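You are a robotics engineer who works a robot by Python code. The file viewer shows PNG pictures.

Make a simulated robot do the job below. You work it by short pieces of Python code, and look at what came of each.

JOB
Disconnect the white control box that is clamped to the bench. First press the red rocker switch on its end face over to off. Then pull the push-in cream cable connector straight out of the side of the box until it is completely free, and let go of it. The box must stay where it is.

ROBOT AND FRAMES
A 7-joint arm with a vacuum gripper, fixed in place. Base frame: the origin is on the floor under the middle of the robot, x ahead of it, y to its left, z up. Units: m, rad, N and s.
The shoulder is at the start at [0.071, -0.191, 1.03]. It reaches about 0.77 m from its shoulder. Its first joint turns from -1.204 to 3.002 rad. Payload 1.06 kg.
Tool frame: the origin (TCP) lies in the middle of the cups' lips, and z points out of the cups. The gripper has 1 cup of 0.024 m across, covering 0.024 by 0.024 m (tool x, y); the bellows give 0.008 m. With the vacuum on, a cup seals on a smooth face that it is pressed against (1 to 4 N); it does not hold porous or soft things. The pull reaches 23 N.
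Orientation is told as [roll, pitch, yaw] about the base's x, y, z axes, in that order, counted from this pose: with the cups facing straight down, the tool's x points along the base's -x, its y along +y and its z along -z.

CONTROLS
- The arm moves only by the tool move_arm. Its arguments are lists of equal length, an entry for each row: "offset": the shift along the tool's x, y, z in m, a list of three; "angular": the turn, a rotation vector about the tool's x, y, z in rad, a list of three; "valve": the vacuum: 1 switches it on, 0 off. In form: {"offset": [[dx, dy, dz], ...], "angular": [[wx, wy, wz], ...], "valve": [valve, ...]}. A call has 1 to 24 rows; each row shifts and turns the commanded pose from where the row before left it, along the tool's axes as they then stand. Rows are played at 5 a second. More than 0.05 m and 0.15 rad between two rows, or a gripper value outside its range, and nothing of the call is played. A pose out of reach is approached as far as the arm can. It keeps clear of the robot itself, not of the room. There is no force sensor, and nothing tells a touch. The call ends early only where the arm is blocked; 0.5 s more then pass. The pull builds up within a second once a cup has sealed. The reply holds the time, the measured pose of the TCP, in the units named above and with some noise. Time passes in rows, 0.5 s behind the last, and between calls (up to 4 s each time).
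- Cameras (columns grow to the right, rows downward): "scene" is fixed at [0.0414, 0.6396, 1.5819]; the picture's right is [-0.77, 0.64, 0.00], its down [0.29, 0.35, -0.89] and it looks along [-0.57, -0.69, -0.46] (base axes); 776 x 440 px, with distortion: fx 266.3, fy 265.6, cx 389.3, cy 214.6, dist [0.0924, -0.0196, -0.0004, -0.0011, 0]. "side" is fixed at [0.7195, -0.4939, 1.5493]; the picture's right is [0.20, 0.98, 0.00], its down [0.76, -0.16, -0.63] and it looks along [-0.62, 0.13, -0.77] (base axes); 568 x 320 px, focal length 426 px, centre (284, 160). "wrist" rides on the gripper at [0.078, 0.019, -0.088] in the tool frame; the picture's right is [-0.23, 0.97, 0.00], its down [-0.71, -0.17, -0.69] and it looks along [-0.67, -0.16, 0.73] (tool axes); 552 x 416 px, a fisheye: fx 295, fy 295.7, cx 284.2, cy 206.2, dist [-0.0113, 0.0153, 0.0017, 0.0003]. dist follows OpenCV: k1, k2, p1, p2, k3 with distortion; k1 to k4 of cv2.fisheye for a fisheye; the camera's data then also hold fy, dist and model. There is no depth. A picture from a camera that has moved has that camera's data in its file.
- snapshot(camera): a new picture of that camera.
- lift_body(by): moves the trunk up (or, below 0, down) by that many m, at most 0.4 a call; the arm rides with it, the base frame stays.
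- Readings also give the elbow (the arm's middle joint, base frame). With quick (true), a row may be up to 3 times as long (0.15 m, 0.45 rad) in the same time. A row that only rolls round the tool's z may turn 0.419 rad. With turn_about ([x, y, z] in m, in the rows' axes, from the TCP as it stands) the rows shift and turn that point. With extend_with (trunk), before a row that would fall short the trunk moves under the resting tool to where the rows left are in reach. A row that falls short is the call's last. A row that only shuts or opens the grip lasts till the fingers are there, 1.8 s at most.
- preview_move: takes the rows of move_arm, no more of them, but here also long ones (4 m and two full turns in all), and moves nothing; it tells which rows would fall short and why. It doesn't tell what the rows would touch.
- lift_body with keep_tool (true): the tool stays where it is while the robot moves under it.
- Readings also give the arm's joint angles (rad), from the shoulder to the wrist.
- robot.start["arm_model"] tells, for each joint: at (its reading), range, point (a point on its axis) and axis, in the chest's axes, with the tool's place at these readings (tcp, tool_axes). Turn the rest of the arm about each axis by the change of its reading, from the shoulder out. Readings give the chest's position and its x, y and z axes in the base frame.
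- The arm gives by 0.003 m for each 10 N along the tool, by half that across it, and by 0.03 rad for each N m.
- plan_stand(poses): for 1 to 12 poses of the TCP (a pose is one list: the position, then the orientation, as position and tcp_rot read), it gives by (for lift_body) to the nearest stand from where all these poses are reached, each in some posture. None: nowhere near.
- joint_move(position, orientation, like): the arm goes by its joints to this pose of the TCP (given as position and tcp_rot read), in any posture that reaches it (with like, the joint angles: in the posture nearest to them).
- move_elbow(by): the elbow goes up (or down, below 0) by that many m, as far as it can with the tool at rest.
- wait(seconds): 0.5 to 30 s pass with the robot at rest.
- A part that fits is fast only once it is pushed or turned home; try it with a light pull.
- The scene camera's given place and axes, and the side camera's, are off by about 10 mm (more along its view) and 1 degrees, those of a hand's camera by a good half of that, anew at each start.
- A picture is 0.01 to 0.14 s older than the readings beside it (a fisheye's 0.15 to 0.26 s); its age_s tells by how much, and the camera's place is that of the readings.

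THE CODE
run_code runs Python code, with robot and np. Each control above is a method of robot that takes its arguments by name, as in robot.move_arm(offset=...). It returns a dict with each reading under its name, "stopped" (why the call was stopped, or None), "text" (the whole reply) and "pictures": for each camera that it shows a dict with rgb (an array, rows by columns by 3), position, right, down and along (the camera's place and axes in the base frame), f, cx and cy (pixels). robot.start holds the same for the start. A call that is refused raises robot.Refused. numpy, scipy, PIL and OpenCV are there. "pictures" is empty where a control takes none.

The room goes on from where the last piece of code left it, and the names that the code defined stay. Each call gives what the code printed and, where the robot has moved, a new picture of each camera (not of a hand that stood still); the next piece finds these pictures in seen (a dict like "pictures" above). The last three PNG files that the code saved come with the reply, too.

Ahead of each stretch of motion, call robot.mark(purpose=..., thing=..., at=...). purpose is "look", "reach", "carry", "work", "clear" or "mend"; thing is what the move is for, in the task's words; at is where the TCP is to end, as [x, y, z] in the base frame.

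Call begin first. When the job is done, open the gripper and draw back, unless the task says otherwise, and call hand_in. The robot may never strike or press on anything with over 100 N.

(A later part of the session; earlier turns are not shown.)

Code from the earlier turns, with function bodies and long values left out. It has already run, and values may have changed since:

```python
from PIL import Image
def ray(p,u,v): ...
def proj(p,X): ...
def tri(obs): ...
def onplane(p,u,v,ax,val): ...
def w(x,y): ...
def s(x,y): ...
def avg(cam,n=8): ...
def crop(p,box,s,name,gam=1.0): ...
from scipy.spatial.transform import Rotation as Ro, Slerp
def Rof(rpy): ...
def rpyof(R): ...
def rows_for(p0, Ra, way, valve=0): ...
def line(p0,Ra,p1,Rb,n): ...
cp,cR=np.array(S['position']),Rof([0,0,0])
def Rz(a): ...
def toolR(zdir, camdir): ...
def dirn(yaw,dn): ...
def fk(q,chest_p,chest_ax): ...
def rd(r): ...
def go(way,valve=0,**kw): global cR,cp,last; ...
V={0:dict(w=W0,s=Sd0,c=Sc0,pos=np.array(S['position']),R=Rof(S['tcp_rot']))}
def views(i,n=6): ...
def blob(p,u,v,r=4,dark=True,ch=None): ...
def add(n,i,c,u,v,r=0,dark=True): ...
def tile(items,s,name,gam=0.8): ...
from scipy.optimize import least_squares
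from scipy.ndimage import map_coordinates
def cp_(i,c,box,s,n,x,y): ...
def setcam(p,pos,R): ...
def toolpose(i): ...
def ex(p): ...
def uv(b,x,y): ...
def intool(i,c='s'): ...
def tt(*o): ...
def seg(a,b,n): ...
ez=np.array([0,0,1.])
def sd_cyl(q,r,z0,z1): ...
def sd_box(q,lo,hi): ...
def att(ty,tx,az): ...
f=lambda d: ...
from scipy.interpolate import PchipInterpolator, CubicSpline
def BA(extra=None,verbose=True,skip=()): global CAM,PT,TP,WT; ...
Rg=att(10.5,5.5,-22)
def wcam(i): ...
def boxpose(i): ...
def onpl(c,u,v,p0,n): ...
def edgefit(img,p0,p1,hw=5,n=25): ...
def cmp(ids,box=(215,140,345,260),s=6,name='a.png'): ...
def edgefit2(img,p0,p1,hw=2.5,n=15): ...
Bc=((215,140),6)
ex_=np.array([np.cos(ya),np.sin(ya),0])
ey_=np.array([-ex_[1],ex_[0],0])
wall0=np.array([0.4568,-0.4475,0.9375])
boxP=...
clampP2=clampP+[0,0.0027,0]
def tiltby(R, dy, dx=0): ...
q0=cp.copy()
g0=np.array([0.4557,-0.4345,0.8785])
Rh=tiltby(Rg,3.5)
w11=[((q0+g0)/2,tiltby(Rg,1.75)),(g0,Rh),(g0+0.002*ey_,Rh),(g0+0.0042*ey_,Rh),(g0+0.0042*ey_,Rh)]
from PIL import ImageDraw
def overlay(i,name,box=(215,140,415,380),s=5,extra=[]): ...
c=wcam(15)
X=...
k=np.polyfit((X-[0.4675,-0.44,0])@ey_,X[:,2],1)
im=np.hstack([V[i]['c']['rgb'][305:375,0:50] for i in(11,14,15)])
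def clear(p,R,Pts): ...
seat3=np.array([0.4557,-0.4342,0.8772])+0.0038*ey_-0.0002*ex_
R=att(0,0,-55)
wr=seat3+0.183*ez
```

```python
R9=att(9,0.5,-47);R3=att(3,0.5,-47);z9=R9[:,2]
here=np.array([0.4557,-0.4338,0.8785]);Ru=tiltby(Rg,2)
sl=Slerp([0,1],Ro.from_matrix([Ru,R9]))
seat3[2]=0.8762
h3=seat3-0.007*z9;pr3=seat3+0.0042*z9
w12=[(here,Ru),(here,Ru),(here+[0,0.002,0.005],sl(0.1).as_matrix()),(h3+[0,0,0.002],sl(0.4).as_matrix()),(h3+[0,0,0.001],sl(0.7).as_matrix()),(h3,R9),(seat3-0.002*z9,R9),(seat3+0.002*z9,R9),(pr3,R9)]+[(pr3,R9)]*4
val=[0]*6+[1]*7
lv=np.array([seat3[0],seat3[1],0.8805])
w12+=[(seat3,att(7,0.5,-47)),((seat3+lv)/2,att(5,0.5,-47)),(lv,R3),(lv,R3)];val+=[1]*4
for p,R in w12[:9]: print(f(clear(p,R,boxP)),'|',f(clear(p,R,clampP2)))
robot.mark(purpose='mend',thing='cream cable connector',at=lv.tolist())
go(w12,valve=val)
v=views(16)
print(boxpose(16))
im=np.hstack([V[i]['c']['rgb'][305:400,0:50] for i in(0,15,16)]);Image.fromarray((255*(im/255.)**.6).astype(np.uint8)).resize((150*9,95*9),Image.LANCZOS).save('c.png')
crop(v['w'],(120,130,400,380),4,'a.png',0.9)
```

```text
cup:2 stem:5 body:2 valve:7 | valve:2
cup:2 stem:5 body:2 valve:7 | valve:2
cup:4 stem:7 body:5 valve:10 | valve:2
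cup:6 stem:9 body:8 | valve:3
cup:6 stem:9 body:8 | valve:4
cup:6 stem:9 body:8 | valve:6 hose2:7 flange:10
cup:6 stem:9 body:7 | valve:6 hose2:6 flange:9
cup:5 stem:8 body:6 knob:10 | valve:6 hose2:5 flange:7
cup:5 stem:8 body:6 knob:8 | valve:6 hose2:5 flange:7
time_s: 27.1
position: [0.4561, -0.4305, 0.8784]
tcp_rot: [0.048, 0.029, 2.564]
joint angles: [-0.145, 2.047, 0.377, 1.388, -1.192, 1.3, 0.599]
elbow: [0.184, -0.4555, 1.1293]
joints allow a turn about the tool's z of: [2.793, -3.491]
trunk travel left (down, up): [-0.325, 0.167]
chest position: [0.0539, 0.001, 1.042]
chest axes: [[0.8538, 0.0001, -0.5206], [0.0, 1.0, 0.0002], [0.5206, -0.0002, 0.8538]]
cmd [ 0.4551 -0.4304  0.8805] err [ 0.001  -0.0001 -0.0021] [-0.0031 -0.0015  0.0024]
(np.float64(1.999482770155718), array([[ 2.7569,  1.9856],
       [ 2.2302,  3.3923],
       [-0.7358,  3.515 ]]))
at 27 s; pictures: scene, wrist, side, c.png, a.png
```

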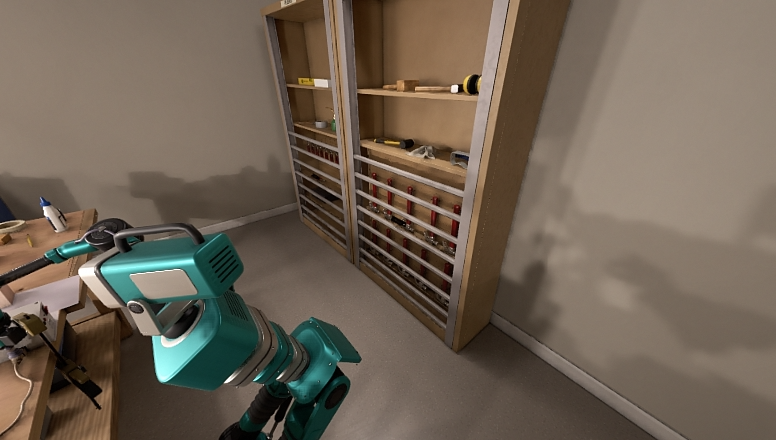

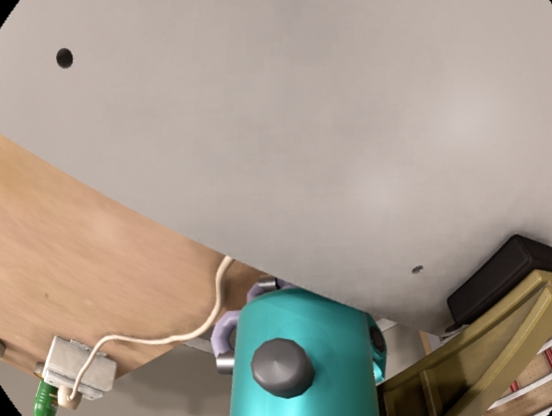

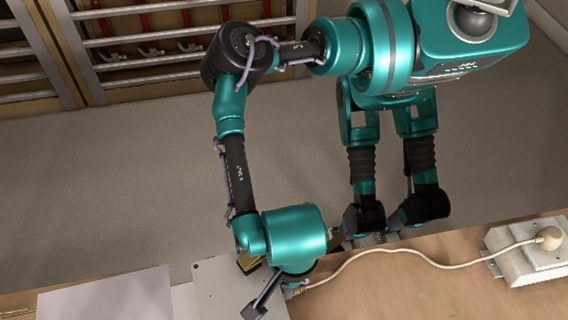

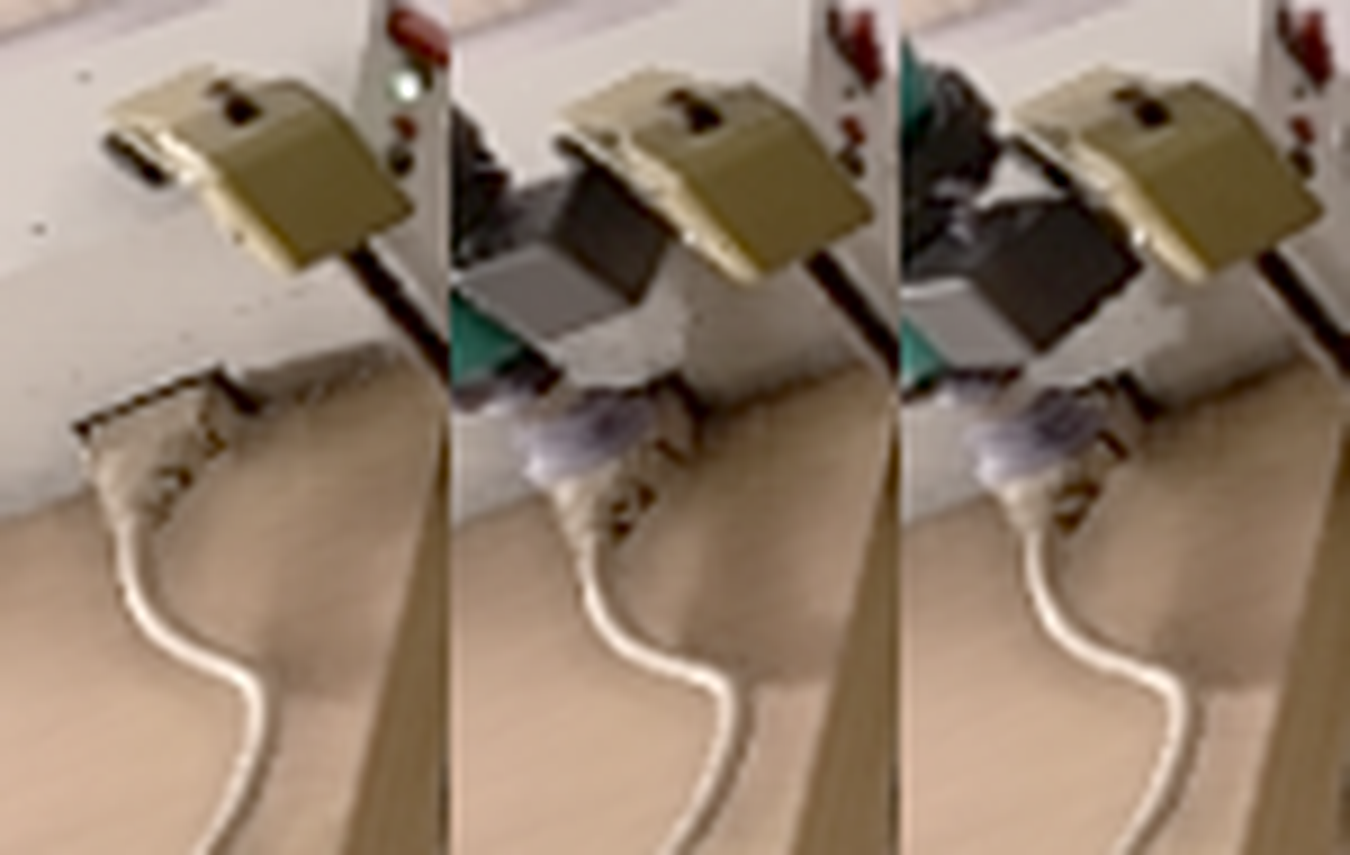

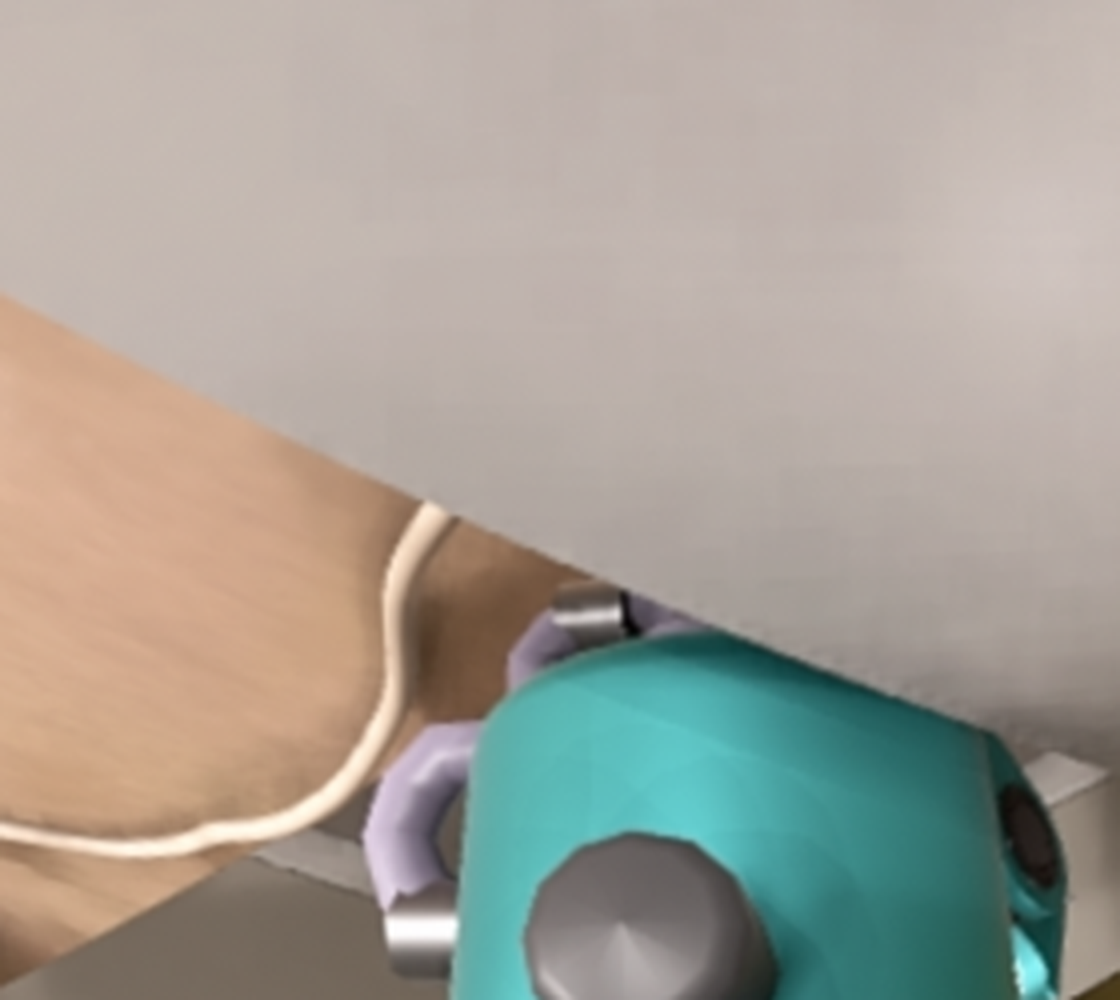

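```python
def sidecmp(ids,box=(262,262,332,312),s=7,name='b.png'):
    im=np.hstack([V[i]['s']['rgb'][box[1]:box[3],box[0]:box[2]] for i in ids]);Image.fromarray((255*(im/255.)**.8).astype(np.uint8)).resize((im.shape[1]*s,im.shape[0]*s),Image.LANCZOS).save(name)
sidecmp([0,15,16])
def cabley(i,u):
    g=V[i]['s']['rgb'].astype(float).mean(2)[265:300,u];k=np.argmax(g);w_=np.clip(g[k-3:k+4]-np.median(g),0,None);return 265+(w_*np.arange(k-3,k+4)).sum()/w_.sum()
for i in(0,11,14,15,16): print(i,[round(float(cabley(i,u)),2) for u in(308,312,316,322,330)])
```

```text
0 [286.83, 285.58, 284.12, 281.8, 277.8]
11 [287.21, 286.07, 284.78, 282.28, 278.15]
14 [287.37, 286.33, 284.49, 281.96, 277.96]
15 [286.95, 285.94, 284.51, 281.93, 277.98]
16 [286.59, 285.53, 283.92, 281.42, 277.44]
at 27 s; pictures: b.png
```

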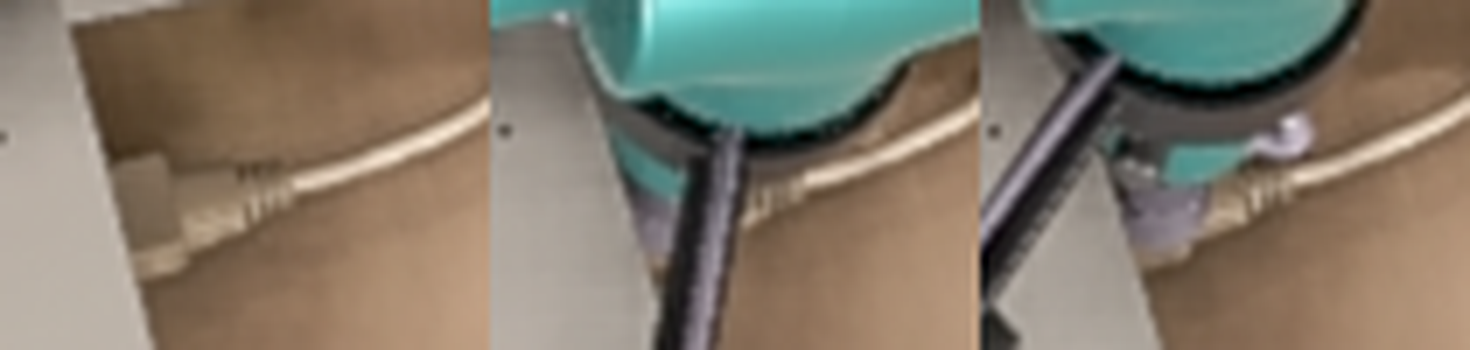

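```python
q0=cp.copy()
w13=[(q0+0.002*ey_,R3),(q0+0.004*ey_-0.0003*ez,att(2.5,0.5,-47)),(q0+0.005*ey_-0.0005*ez,att(2,0.5,-47))];w13+=[w13[-1]]
robot.mark(purpose='work',thing='cream cable connector',at=w13[-1][0].tolist())
go(w13,valve=1)
v=views(17)
print(boxpose(17));sidecmp([0,16,17])
for i in(16,17): print(i,[round(float(cabley(i,u)),2) for u in(312,316,322,330)])
im=np.hstack([V[i]['c']['rgb'][305:400,0:50] for i in(0,16,17)]);Image.fromarray((255*(im/255.)**.6).astype(np.uint8)).resize((150*9,95*9),Image.LANCZOS).save('c.png')
```

```text
time_s: 28.0
position: [0.4543, -0.4294, 0.8793]
tcp_rot: [0.037, 0.02, 2.561]
joint angles: [-0.145, 2.044, 0.38, 1.388, -1.182, 1.3, 0.599]
elbow: [0.1854, -0.4553, 1.1253]
joints allow a turn about the tool's z of: [2.793, -3.665]
trunk travel left (down, up): [-0.325, 0.167]
chest position: [0.0542, -0.001, 1.0419]
chest axes: [[0.8539, 0.0006, -0.5204], [0.0, 1.0, 0.0011], [0.5204, -0.001, 0.8539]]
cmd [ 0.4546 -0.4255  0.88  ] err [-0.0003 -0.0039 -0.0007] [-0.0063 -0.0017  0.0001]
(np.float64(2.067899739644487), array([[ 2.6758,  2.5519],
       [ 2.3245,  4.3112],
       [-0.8197,  3.8857]]))
16 [285.53, 283.92, 281.42, 277.44]
17 [285.45, 283.93, 281.41, 277.43]
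at 28 s; pictures: scene, wrist, side, b.png, c.png
```

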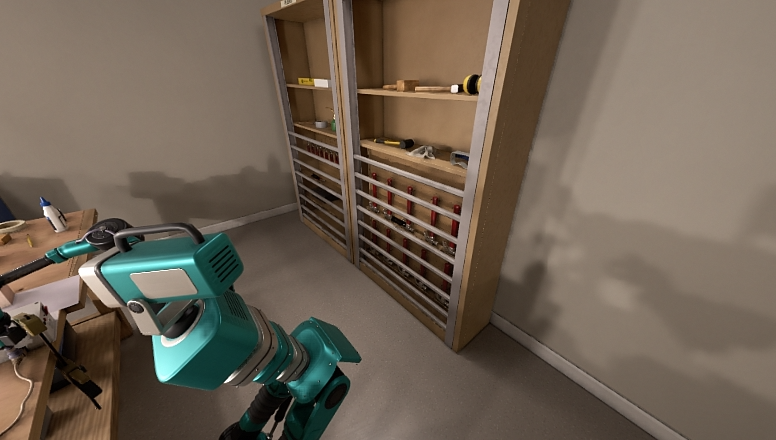

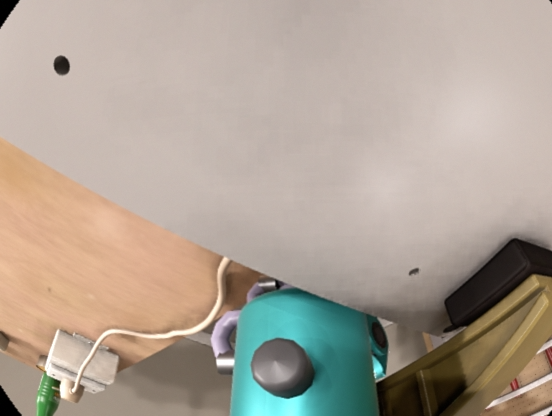

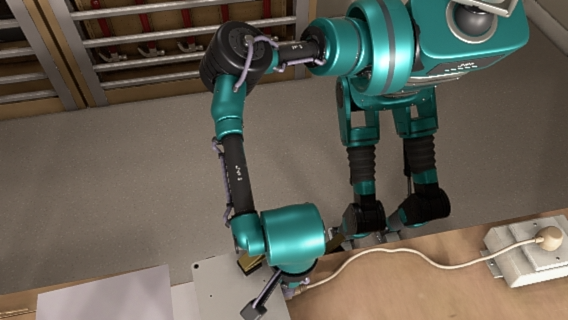

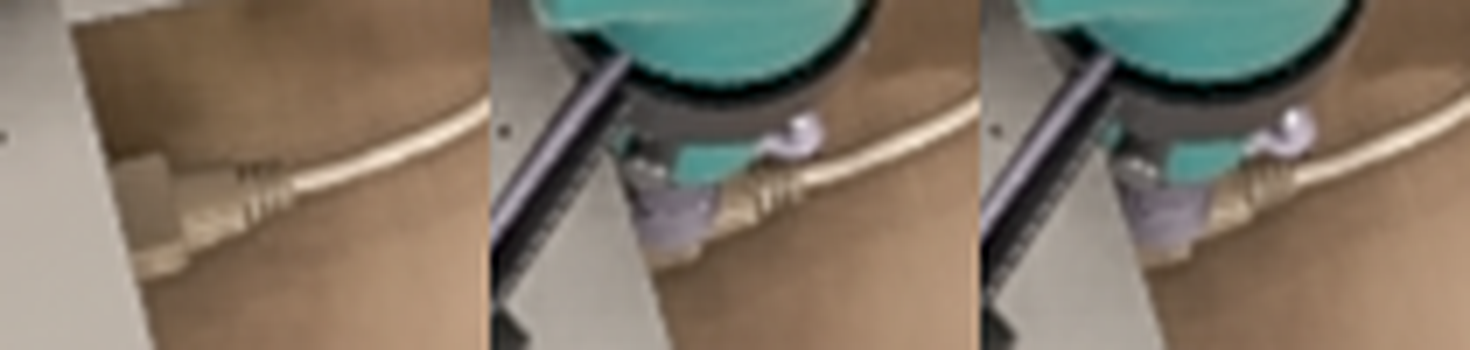

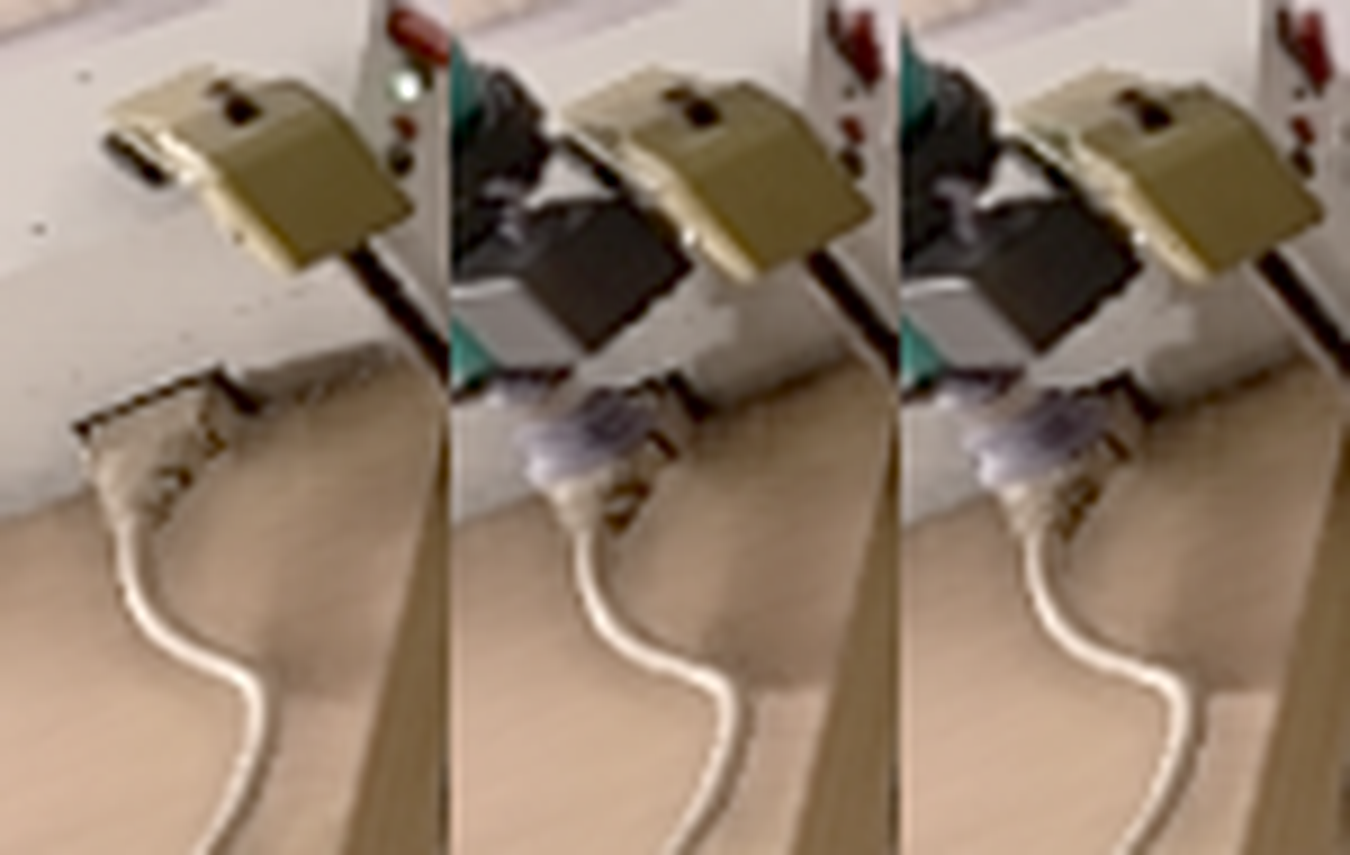

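```python
q0=cp.copy()
w14=[(q0+0.001*ey_-0.001*ez,att(1.5,0.5,-47)),(q0+0.002*ey_-0.0015*ez,att(0.5,0.5,-47))];w14+=[w14[-1]]
robot.mark(purpose='work',thing='cream cable connector',at=w14[-1][0].tolist())
go(w14,valve=1)
v=views(18)
print(boxpose(18));sidecmp([0,17,18])
for i in(17,18): print(i,[round(float(cabley(i,u)),2) for u in(312,316,322,330)])
```

```text
time_s: 28.8
position: [0.4554, -0.4267, 0.8777]
tcp_rot: [0.019, 0.006, 2.555]
joint angles: [-0.152, 2.037, 0.384, 1.382, -1.161, 1.304, 0.59]
elbow: [0.1843, -0.4563, 1.1248]
joints allow a turn about the tool's z of: [2.793, -3.491]
trunk travel left (down, up): [-0.325, 0.167]
chest position: [0.0541, -0.0009, 1.0419]
chest axes: [[0.854, 0.0005, -0.5203], [0.0, 1.0, 0.0011], [0.5203, -0.0009, 0.854]]
cmd [ 0.4544 -0.4235  0.8785] err [ 0.001  -0.0032 -0.0008] [-0.0096 -0.0024 -0.0052]
(np.float64(2.644621413553635), array([[ 3.2811,  2.7686],
       [ 2.4638,  4.6668],
       [-1.3244,  5.0298]]))
17 [285.45, 283.93, 281.41, 277.43]
18 [285.39, 283.9, 281.3, 277.32]
at 29 s; pictures: scene, wrist, side, b.png
```

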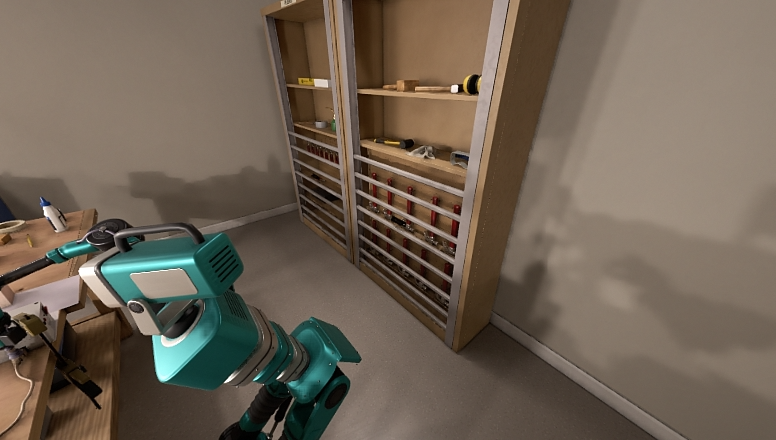

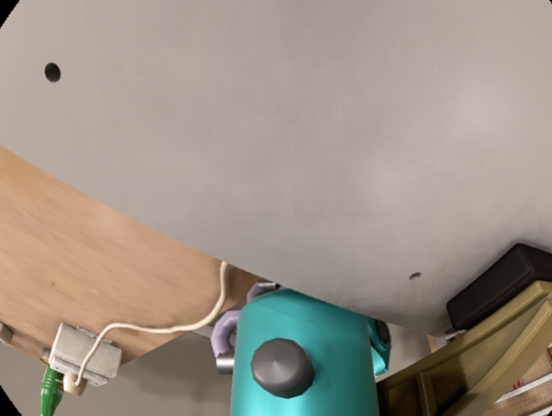

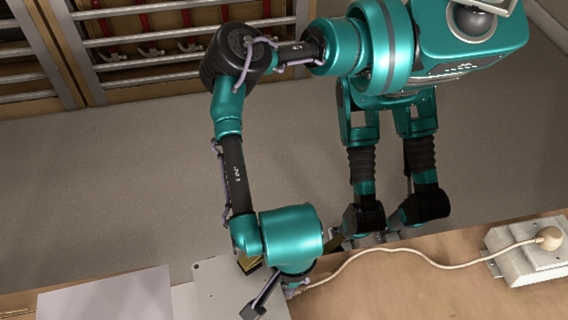

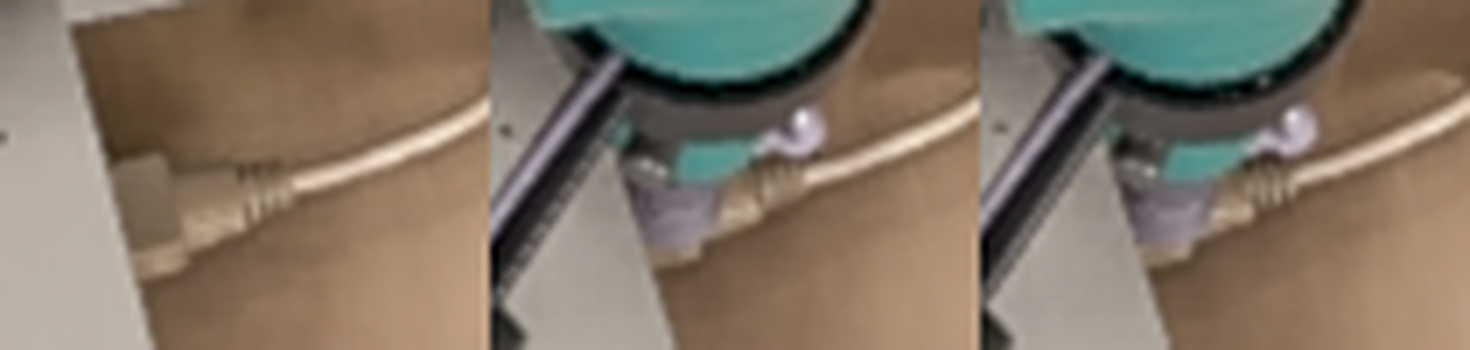

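```python
def shift(i,j,box,cam='s',init=(0,0)):
    a=V[i][cam]['rgb'].astype(float);b=V[j][cam]['rgb'].astype(float)
    yy,xx=np.mgrid[box[1]:box[3],box[0]:box[2]]
    from scipy.ndimage import gaussian_filter
    a=gaussian_filter(a,(0.6,0.6,0));b=gaussian_filter(b,(0.6,0.6,0))
    A=a[yy,xx]
    def r(x): return np.concatenate([(map_coordinates(b[:,:,k],[yy+x[1],xx+x[0]],order=3)*x[2]+x[3]-A[:,:,k]).ravel() for k in range(3)])
    return least_squares(r,[init[0],init[1],1,0]).x[:2]
for i,j in((16,17),(17,18)):
    print(i,j,'relief',shift(i,j,(297,285,309,294)),'cup',shift(i,j,(286,290,296,299)),'screw',shift(i,j,(190,260,200,270)),'d1',shift(i,j,(204,291,213,299)),'d2',shift(i,j,(260,277,268,285)))
print('0-18 relief',shift(0,18,(295,286,308,294),init=(3,-0.5)),'d2',shift(0,18,(257,277,266,285),init=(2,-1)),'0-16',shift(0,16,(295,286,308,294),init=(3,-0.5)),shift(0,16,(257,277,266,285),init=(2,-1)))
for i in range(7,19):
    E_=edgefit(V[i]['s']['rgb'],(191.5,272),(197,317),4);X=np.array([onplane(CAM[0,'s'],*q,2,.937) for q in E_]);k=np.polyfit(X[:,0]-0.457,X[:,1],1)
    print(i,'far wall %.2f %.1f'%(np.degrees(k[0]),k[1]*1000), np.round((np.array(V[i]['pos'])-V[i]['cp'])*1000,1),np.round((toolpose(i)[0]-V[i]['cp'])*1000,1),Ro.from_matrix(toolpose(i)[1]@V[i]['cR'].T).as_rotvec())
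sidecmp([16,17,18],box=(276,276,316,306),s=13)
```

```text
16 17 relief [ 0.4133 -0.215 ] cup [ 0.2004 -0.0832] screw [ 0.3959 -0.0486] d1 [ 0.6463 -0.0167] d2 [-0.0051 -0.2285]
17 18 relief [ 0.2957 -0.0034] cup [ 0.2494 -0.0555] screw [0.146  0.2635] d1 [ 0.2501 -0.008 ] d2 [ 0.098  -0.6925]
0-18 relief [ 3.7261 -1.2126] d2 [ 1.5939 -1.9318] 0-16 [ 2.9442 -0.9038] [ 1.9165 -1.1042]
7 far wall 3.45 -572.7 [0.6 1.2 0. ] [ 0.6  0.7 -0.2] [0.     0.0014 0.0006]
8 far wall 3.70 -572.6 [0.4 1.1 2.6] [0.5 0.8 3.2] [ 0.0044 -0.0064  0.0029]
9 far wall 3.51 -571.8 [-0.1 -4.3  1. ] [ 0.1 -4.3  0.8] [-0.0004 -0.0041 -0.0008]
10 far wall 4.36 -570.8 [-0.1  0.8  1.1] [ 0.9 -0.2  1. ] [0.0012 0.0014 0.0022]
11 far wall 4.28 -570.7 [-0.7  0.1 -0.4] [-0.2 -0.   0.2] [0.0018 0.0016 0.0016]
12 far wall 4.82 -570.1 [ 0.5 -4.4 -3.4] [ 0.2 -4.1 -2.9] [ 0.0013 -0.0034  0.0008]
13 far wall 6.16 -569.3 [-1.8 -4.5 -3.8] [-0.1 -4.8 -4.5] [ 0.0012 -0.0008 -0.0002]
14 far wall 5.93 -569.7 [-0.5  1.3 -3.4] [ 0.3  0.8 -3.7] [0.0041 0.     0.0007]
15 far wall 5.51 -569.1 [ 1.  -4.   0.1] [ 0.5 -3.9 -0.3] [ 0.001  -0.0051 -0.0011]
16 far wall 6.15 -569.5 [ 1.  -0.1 -2.1] [ 1.5 -1.4 -2.5] [-0.0054 -0.0005  0.0011]
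17 far wall 6.55 -568.9 [-0.3 -3.9 -0.7] [ 0.3 -4.4 -1.7] [-0.0081 -0.0021 -0.0007]
18 far wall 6.34 -568.3 [ 1.  -3.2 -0.8] [ 0.9 -3.8 -1.2] [-0.0087 -0.002  -0.0055]
at 29 s; pictures: b.png
```

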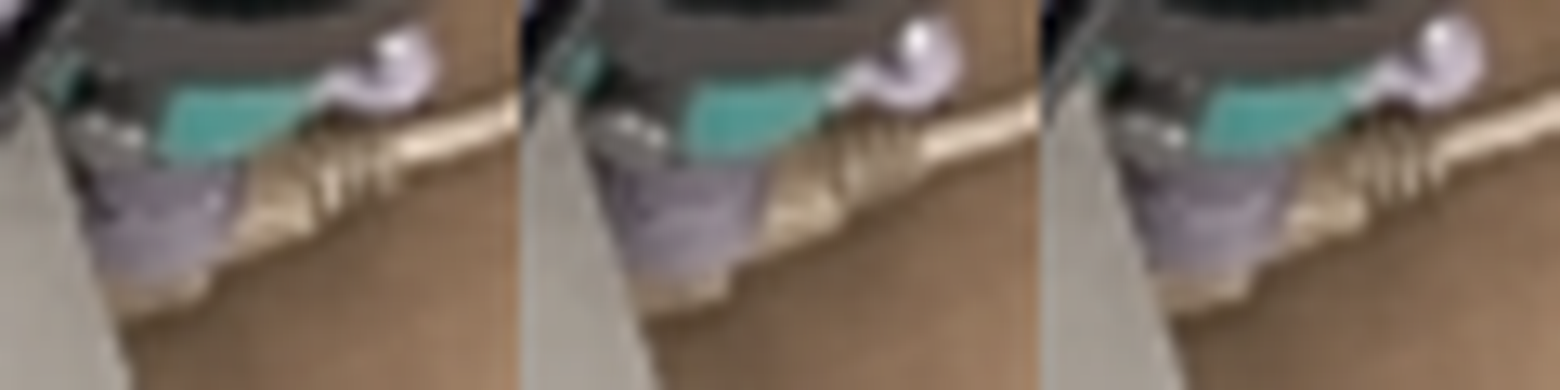

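```python
q0=cp.copy()
w15=[(q0-0.001*ey_,att(-0.5,0.5,-47)),(q0-0.001*ey_+0.0002*ez,att(-1.5,0.5,-47)),(q0-0.0008*ey_+0.0004*ez,att(-2.5,0.5,-47))];w15+=[w15[-1]]
robot.mark(purpose='work',thing='cream cable connector',at=w15[-1][0].tolist())
go(w15,valve=1)
v=views(19)
def rep(i,j):
    print(i,j,'relief mm',shift(i,j,(298,284,311,294))*1.72,'cup',shift(i,j,(287,290,297,299))*1.7,'screw',shift(i,j,(190,260,200,270))*1.58,'d1',shift(i,j,(204,291,213,299))*1.55)
rep(18,19);sidecmp([17,18,19],box=(276,276,326,306),s=10)
```

```text
time_s: 29.7
position: [0.456, -0.4268, 0.8784]
tcp_rot: [-0.016, -0.021, 2.56]
joint angles: [-0.166, 2.025, 0.396, 1.36, -1.121, 1.312, 0.552]
elbow: [0.1843, -0.4598, 1.1231]
joints allow a turn about the tool's z of: [2.967, -3.491]
trunk travel left (down, up): [-0.325, 0.167]
chest position: [0.0534, 0.0001, 1.0406]
chest axes: [[0.8541, 0.0002, -0.5201], [0.0, 1.0, 0.0003], [0.5201, -0.0002, 0.8541]]
cmd [ 0.4545 -0.4243  0.8789] err [ 0.0015 -0.0025 -0.0005] [-0.0177 -0.0042 -0.0008]
18 19 relief mm [-0.2129 -0.3614] cup [0.2253 0.3287] screw [-0.1667  0.1993] d1 [-0.3529  0.2929]
at 30 s; pictures: scene, wrist, side, b.png
```

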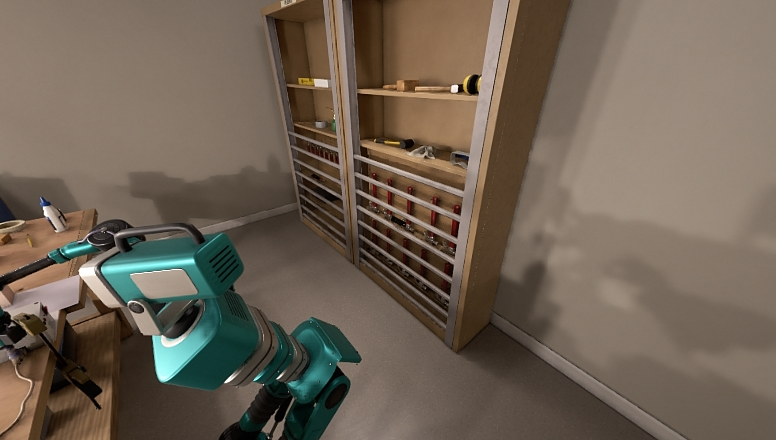

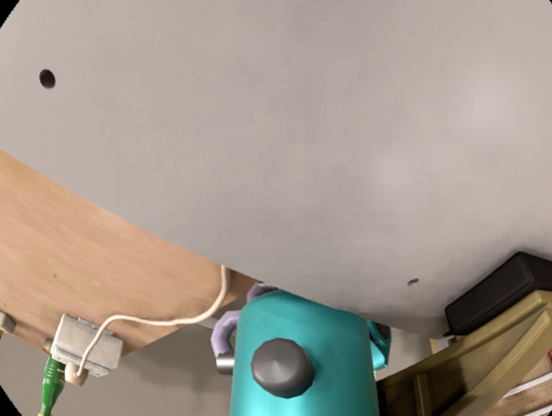

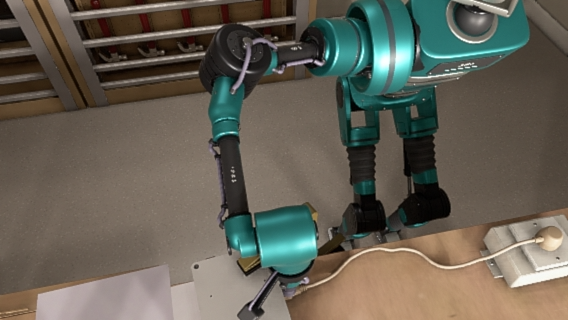

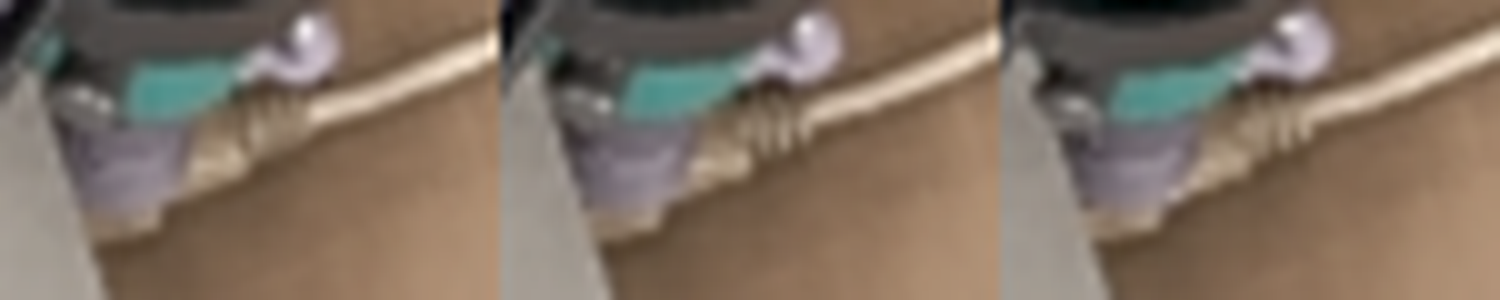

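```python
WR=np.array([WT[k] for k in('right','down','along')]).T
y0=np.radians(3.6);ea=np.array([np.cos(y0),np.sin(y0),0]);eb=np.array([-ea[1],ea[0],0]);w00=np.array([0.4568,-0.4518,0.937])
feat={16:((64.5,58),(417.5,269),((0,136),(150,221),(255,269))),17:((62,65),(414,271.5),((0,139),(150,223),(255,270))),18:((52.5,72),(415,276),((0,147),(150,228),(250,272))),19:((47.5,78),(413,281),((0,151),(150,232),(245,274))),
      15:((371,4),(431,293),((138,0),(240,140),(310,236)))}
for i,(a,b,ed) in feat.items():
    w_=V[i]['w'];a=blob(w_,*a,13) if i>15 else a;b=blob(w_,*b,7)
    Ep=np.vstack([edgefit(w_['rgb'],np.array(ed[0])*0.9+np.array(ed[1])*0.1,ed[1],8,8),edgefit(w_['rgb'],ed[1],np.array(ed[1])*.4+np.array(ed[2])*.6,5,5)])
    p0,R0_=toolpose(i)
    def mk(x):
        R=Rz(x[3])@R0_;return setcam(w_,x[:3]+R@WT['position'],R@WR),R
    def r(x):
        c,R=mk(x);return np.r_[(proj(c,PT['s3'])[0]-a)/2,proj(c,PT['d2'])[0]-b,[(onplane(c,*q,2,.937)-w00)@eb*3000 for q in Ep]]
    s_=least_squares(r,np.r_[p0,0],loss='soft_l1');c,R=mk(s_.x);p=s_.x[:3]
    ax=p-R[:,2]*(0.937-p[2])/-R[2,2]
    print(i,'d %.1f x %.1f z %.1f'%((p-w00)@eb*1000,(p-w00)@ea*1000,p[2]*1000),'axis at top %.1f'%((ax-w00)@eb*1000),'box yaw %.2f'%-np.degrees(s_.x[3]),'lean %.1f'%np.degrees(np.arcsin(-R[:,2]@eb)),round(s_.cost,1))
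cmp([16,18,19],box=(235,255,395,345),s=3)
```

```text
16 d 15.6 x 7.2 z 878.3 axis at top 19.0 box yaw 2.27 lean 3.3 65.0
17 d 15.1 x 7.9 z 879.1 axis at top 17.6 box yaw 2.36 lean 2.5 61.8
18 d 16.6 x 8.1 z 878.6 axis at top 17.6 box yaw 2.74 lean 1.0 59.7
19 d 17.7 x 9.0 z 879.2 axis at top 16.3 box yaw 2.93 lean -1.4 57.6
15 d 15.8 x 33.1 z 874.0 axis at top 23.3 box yaw 2.33 lean 6.7 80.6
at 30 s; pictures: a.png
```

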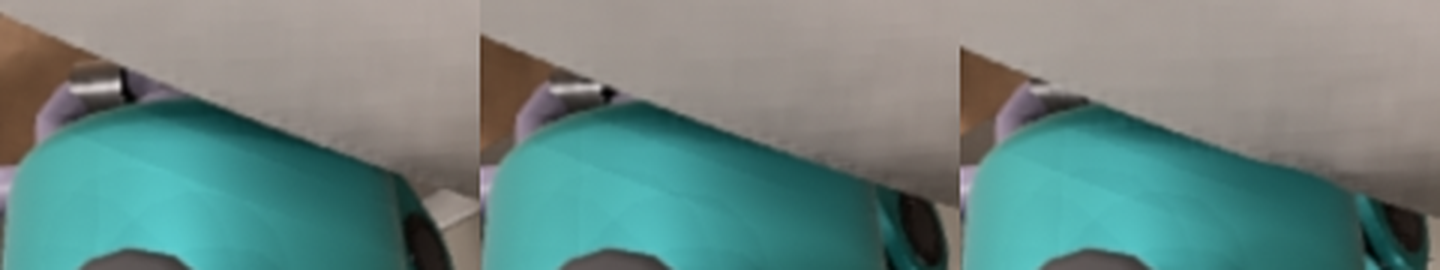

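```python
def ridge(img,pts,hw=6,n=12):
    g=img.astype(float);g=g[:,:,1]+g[:,:,2]
    pts=np.array(pts,float);s_=np.r_[0,np.cumsum(np.linalg.norm(np.diff(pts,axis=0),axis=1))];cs=CubicSpline(s_,pts);out=[]
    for t in np.linspace(0,s_[-1],n):
        c=cs(t);d=cs(t,1);d/=np.linalg.norm(d);nn=np.array([d[1],-d[0]]);rr=np.arange(-hw,hw+.01,0.1)
        val=map_coordinates(g,[c[1]+rr*nn[1],c[0]+rr*nn[0]],order=1);bg=np.linspace(val[0],val[-1],len(rr));w_=np.clip(val-bg,0,None);w_=np.minimum(w_,0.6*w_.max())
        out.append(c+nn*(w_*rr).sum()/w_.sum())
    return np.array(out)
cw={6:[(208,126.5),(170,131.5),(140,143),(110,162),(70,177)],7:[(228,198.5),(200,215),(172,235),(155,261),(130,286)],11:[(222,208),(195,222),(170,240),(152,268),(130,297)],14:[(218,220),(190,234),(168,250),(152,276),(130,305)],
    16:[(227,260),(219.5,276),(219,298),(210,322),(185,337)],18:[(224,266),(222.5,280),(221,300),(208,320),(180,329)],19:[(225,269),(224.5,283),(220,301),(205,317),(175,323)]}
for i,pts in cw.items():
    Wp=ridge(V[i]['w']['rgb'],pts,7,10)
    j=0 if i<8 else (16 if i in(11,14) else i)
    jj=i if i>7 else 0
    Sp=ridge(V[jj]['s']['rgb'],[(311,286),(322,281.6),(333,276),(343,267),(353,259),(370,254)],4,60)
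    row=[]
    for q in Wp:
        o,d=ray(wcam(i),*q);zs=np.arange(0.845,0.89,0.0002);X=o+d*((zs-o[2])/d[2])[:,None];pp=proj(CAM[0,'s'],X)
        e=np.abs(pp[:,1]-np.interp(pp[:,0],Sp[:,0],Sp[:,1]));k=np.argmin(e);row.append('%.0f:%.1f'%(X[k,1]*1000,X[k,2]*1000))
    print(i,' '.join(row))
im=np.hstack([V[i]['c']['rgb'][340:380,0:34] for i in(0,11,16,19)]);Image.fromarray((255*(im/255.)**.6).astype(np.uint8)).resize((136*11,40*11),Image.LANCZOS).save('c.png')
for i in(7,11,14,15,16,17,18,19): print(i,shift(0,i,(10,360,20,370),'c'))
for dlt in([1,0,0],[0,1,0],[0,0,1]): print(dlt,proj(CAM[0,'c'],np.array([.455,-.405,.87])+np.array(dlt)*.001)-proj(CAM[0,'c'],[.455,-.405,.87]),proj(CAM[0,'s'],np.array([.455,-.405,.87])+np.array(dlt)*.001)-proj(CAM[0,'s'],[.455,-.405,.87]))
```

```text
6 -399:890.0 -390:845.0 -376:890.0 -365:890.0 -354:886.6 -343:888.8 -332:886.4 -317:879.2 -304:879.6 -287:874.0
7 -398:862.0 -391:867.0 -382:866.8 -372:865.4 -361:864.0 -348:862.8 -338:865.4 -318:858.8 -305:860.6 -293:864.8
11 -396:865.2 -390:869.6 -380:867.2 -372:868.8 -363:869.6 -355:871.8 -350:878.2 -345:885.2 -313:869.8 -300:872.6
14 -394:867.0 -387:868.6 -378:867.2 -369:865.8 -361:868.2 -353:869.4 -344:871.6 -336:875.4 -311:867.0 -298:869.6
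16 -388:887.6 -347:859.8 -340:863.2 -329:863.4 -315:862.4 -307:866.6 -310:877.4 -294:877.2 -277:876.6 -265:878.2
code51:8: RuntimeWarning: invalid value encountered in divide
  out.append(c+nn*(w_*rr).sum()/w_.sum())
18 -346:862.8 -336:862.6 -325:862.4 -313:862.4 -269:845.0 -250:845.0 -230:845.0 -211:845.0 -195:845.0 -182:845.0
19 -340:866.0 -327:864.0 -316:864.4 -268:845.0 -250:845.0 -230:845.0 -210:845.0 -192:845.0 -179:845.0 -165:845.0
7 [-0.0209 -0.1444]
11 [1.6346 1.7557]
14 [1.3716 1.7897]
15 [1.196  1.6389]
16 [0.8137 0.9472]
17 [0.9173 1.2462]
18 [1.3844 1.6538]
19 [1.5032 1.5192]
[1, 0, 0] [[-0.6004  0.231 ]] [[0.1377 0.5782]]
[0, 1, 0] [[-0.0935  0.2623]] [[ 0.5951 -0.1168]]
[0, 0, 1] [[-0.222  -0.2461]] [[ 0.0212 -0.2428]]
at 30 s; pictures: c.png
```

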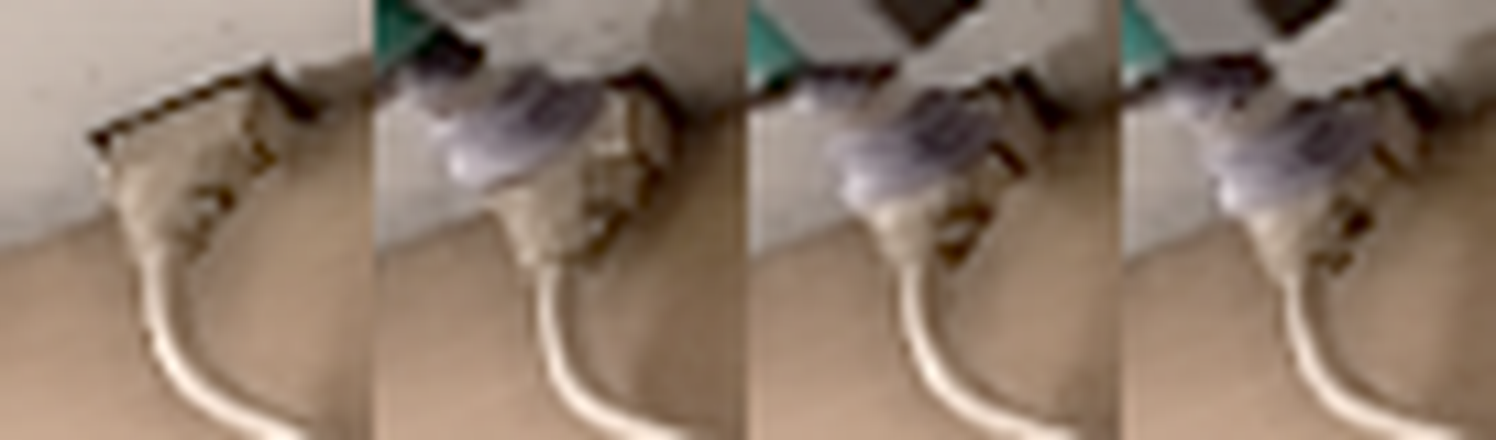

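```python
base=np.array([0.4548,-0.4243,0.8780])
def rock(base,seq): return [(base+dy*1e-3*ey_+dz*1e-3*ez+dx*1e-3*ex_,att(ty,0.5,-47+da)) for dy,dz,dx,ty,da in seq]
w16=rock(base,[(0,-1.5,0,2,0),(0.3,-4.5,0,6,0),(0.8,-6,0,8,0),(0.8,-6,0,8,0)])
robot.mark(purpose='work',thing='cream cable connector',at=w16[-1][0].tolist())
go(w16,valve=1)
v=views(20)
rep(19,20);sidecmp([18,19,20],box=(276,276,326,306),s=10)
print(shift(19,20,(11,361,21,371),'c'))
```

```text
time_s: 30.6
position: [0.4552, -0.4253, 0.8755]
tcp_rot: [0.106, 0.077, 2.563]
joint angles: [-0.136, 2.072, 0.377, 1.442, -1.265, 1.285, 0.686]
elbow: [0.1878, -0.4528, 1.1325]
joints allow a turn about the tool's z of: [2.618, -3.665]
trunk travel left (down, up): [-0.325, 0.167]
chest position: [0.0537, -0.0004, 1.041]
chest axes: [[0.8536, 0.0001, -0.521], [0.0001, 1.0, 0.0004], [0.521, -0.0004, 0.8536]]
cmd [ 0.4547 -0.4235  0.872 ] err [ 0.0005 -0.0018  0.0035] [ 0.0091 -0.002  -0.006 ]
19 20 relief mm [0.5444 2.1063] cup [0.3978 0.797 ] screw [-0.001  -0.0183] d1 [0.025  0.0028]
[1.0171 1.5886]
at 31 s; pictures: scene, wrist, side, b.png
```

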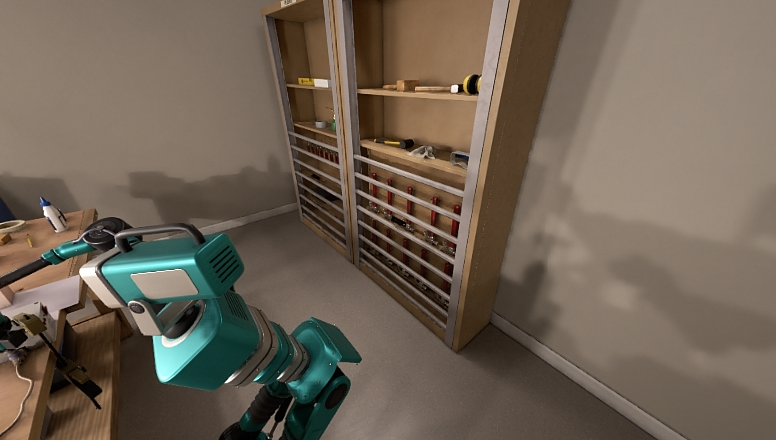

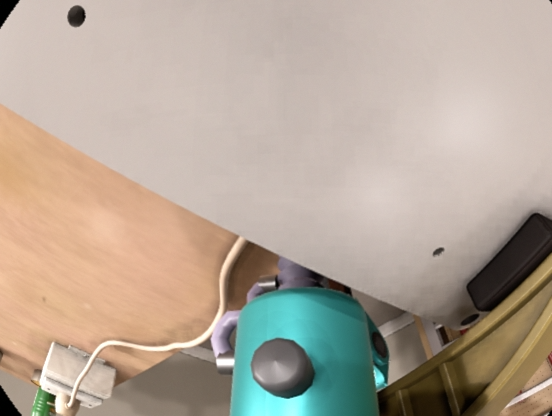

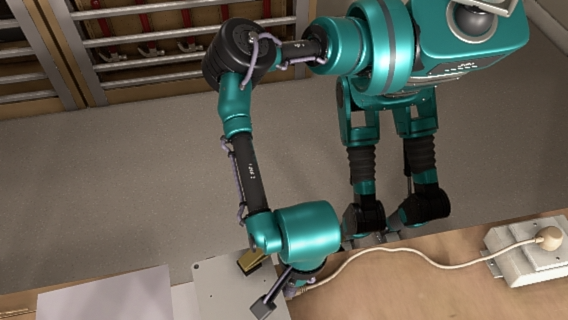

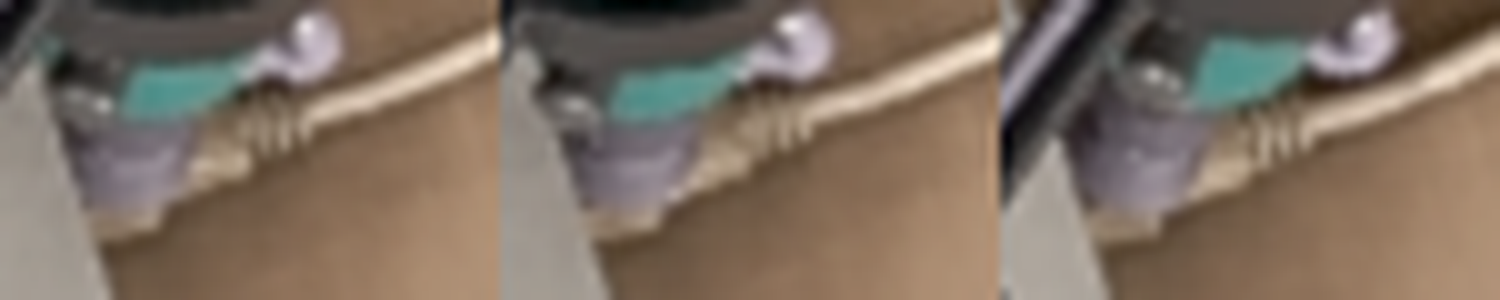

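```python
w17=rock(base,[(2,-3,0,6,0),(2.3,0,0,3,0),(2.3,2.5,0,0,0),(2.5,3.5,0,-1.5,0),(2.5,3.5,0,-1.5,0)])
robot.mark(purpose='work',thing='cream cable connector',at=w17[-1][0].tolist())
go(w17,valve=1)
v=views(21)
rep(20,21);rep(19,21);sidecmp([19,20,21],box=(276,276,326,306),s=10)
print(shift(19,21,(11,361,21,371),'c'))
```

```text
time_s: 31.8
position: [0.4539, -0.4247, 0.8789]
tcp_rot: [-0.016, -0.02, 2.559]
joint angles: [-0.161, 2.018, 0.41, 1.37, -1.134, 1.325, 0.565]
elbow: [0.1835, -0.4559, 1.1182]
joints allow a turn about the tool's z of: [2.793, -3.491]
trunk travel left (down, up): [-0.325, 0.167]
chest position: [0.0542, -0.0008, 1.0405]
chest axes: [[0.853, 0.0004, -0.522], [0.0, 1.0, 0.0008], [0.522, -0.0007, 0.853]]
cmd [ 0.4546 -0.4218  0.8815] err [-0.0007 -0.0029 -0.0026] [-0.0009 -0.0033 -0.0015]
20 21 relief mm [-2.6718 -0.936 ] cup [ 0.9221 -1.414 ] screw [ 0.1118 -0.1286] d1 [ 0.1569 -0.2298]
19 21 relief mm [ 1.9091 -0.7972] cup [ 1.1989 -0.622 ] screw [ 0.1099 -0.1463] d1 [ 0.1817 -0.2313]
[-0.328  -0.2179]
at 32 s; pictures: scene, wrist, side, b.png
```

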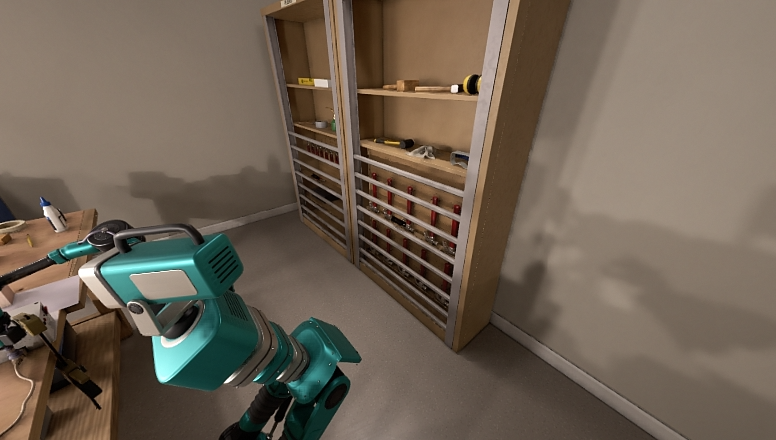

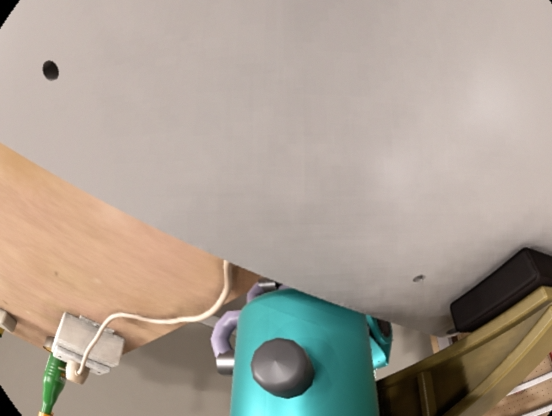

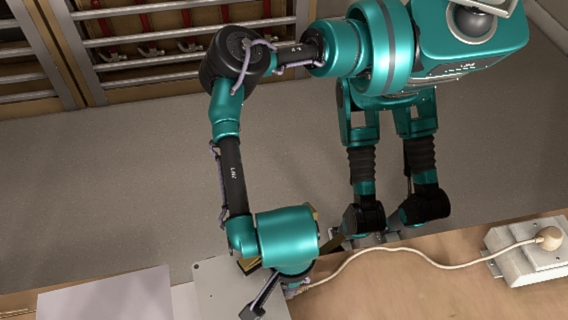

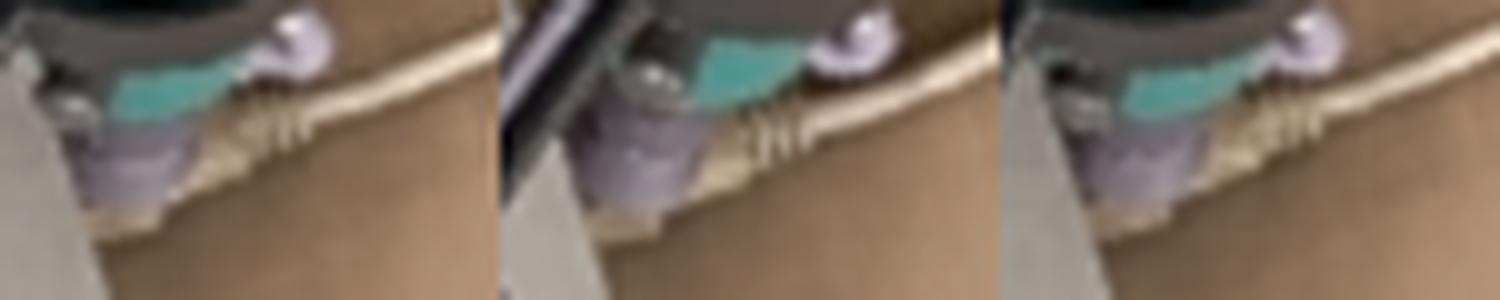

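```python
seq=[(2.8,0,0,2,0),(3.2,-4,0,6.5,0),(3.5,-5.7,0,8.5,0),(3.8,-5,0,8,0),(4.2,-0.5,0,3,0),(4.5,3.5,0,-2,0),(4.7,4.4,0,-3.2,0),
     (4.9,3.5,0,-2,0),(5.2,-1.5,0,3.5,0),(5.6,-5.7,0,8.5,0),(5.9,-5.7,0,8.5,0),(6.4,-0.5,0,3,0),(6.7,3.5,0,-2.5,0),(7,5,0,-4.5,0),(7,5,0,-4.5,0)]
w18=rock(base,seq)
robot.mark(purpose='work',thing='cream cable connector',at=w18[-1][0].tolist())
go(w18,valve=1)
v=views(22)
def boxrep(i,j): print('screw',shift(i,j,(190,260,200,270))*1.58,'d1',shift(i,j,(204,291,213,299))*1.55)
boxrep(21,22);sidecmp([19,21,22],box=(276,272,336,306),s=8)
```

```text
time_s: 35.2
position: [0.4543, -0.4189, 0.882]
tcp_rot: [-0.06, -0.058, 2.562]
joint angles: [-0.161, 2.019, 0.405, 1.358, -1.073, 1.332, 0.534]
elbow: [0.1835, -0.4559, 1.1182]
joints allow a turn about the tool's z of: [2.967, -3.491]
trunk travel left (down, up): [-0.325, 0.167]
chest position: [0.0541, -0.0002, 1.0416]
chest axes: [[0.8531, 0.0001, -0.5217], [0.0, 1.0, 0.0002], [0.5217, -0.0002, 0.8531]]
cmd [ 0.4541 -0.4173  0.883 ] err [ 0.0002 -0.0016 -0.001 ] [ 0.0046 -0.0006 -0.0014]
screw [-0.0381 -0.2135] d1 [-0.1992  0.043 ]
at 35 s; pictures: scene, wrist, side, b.png
```

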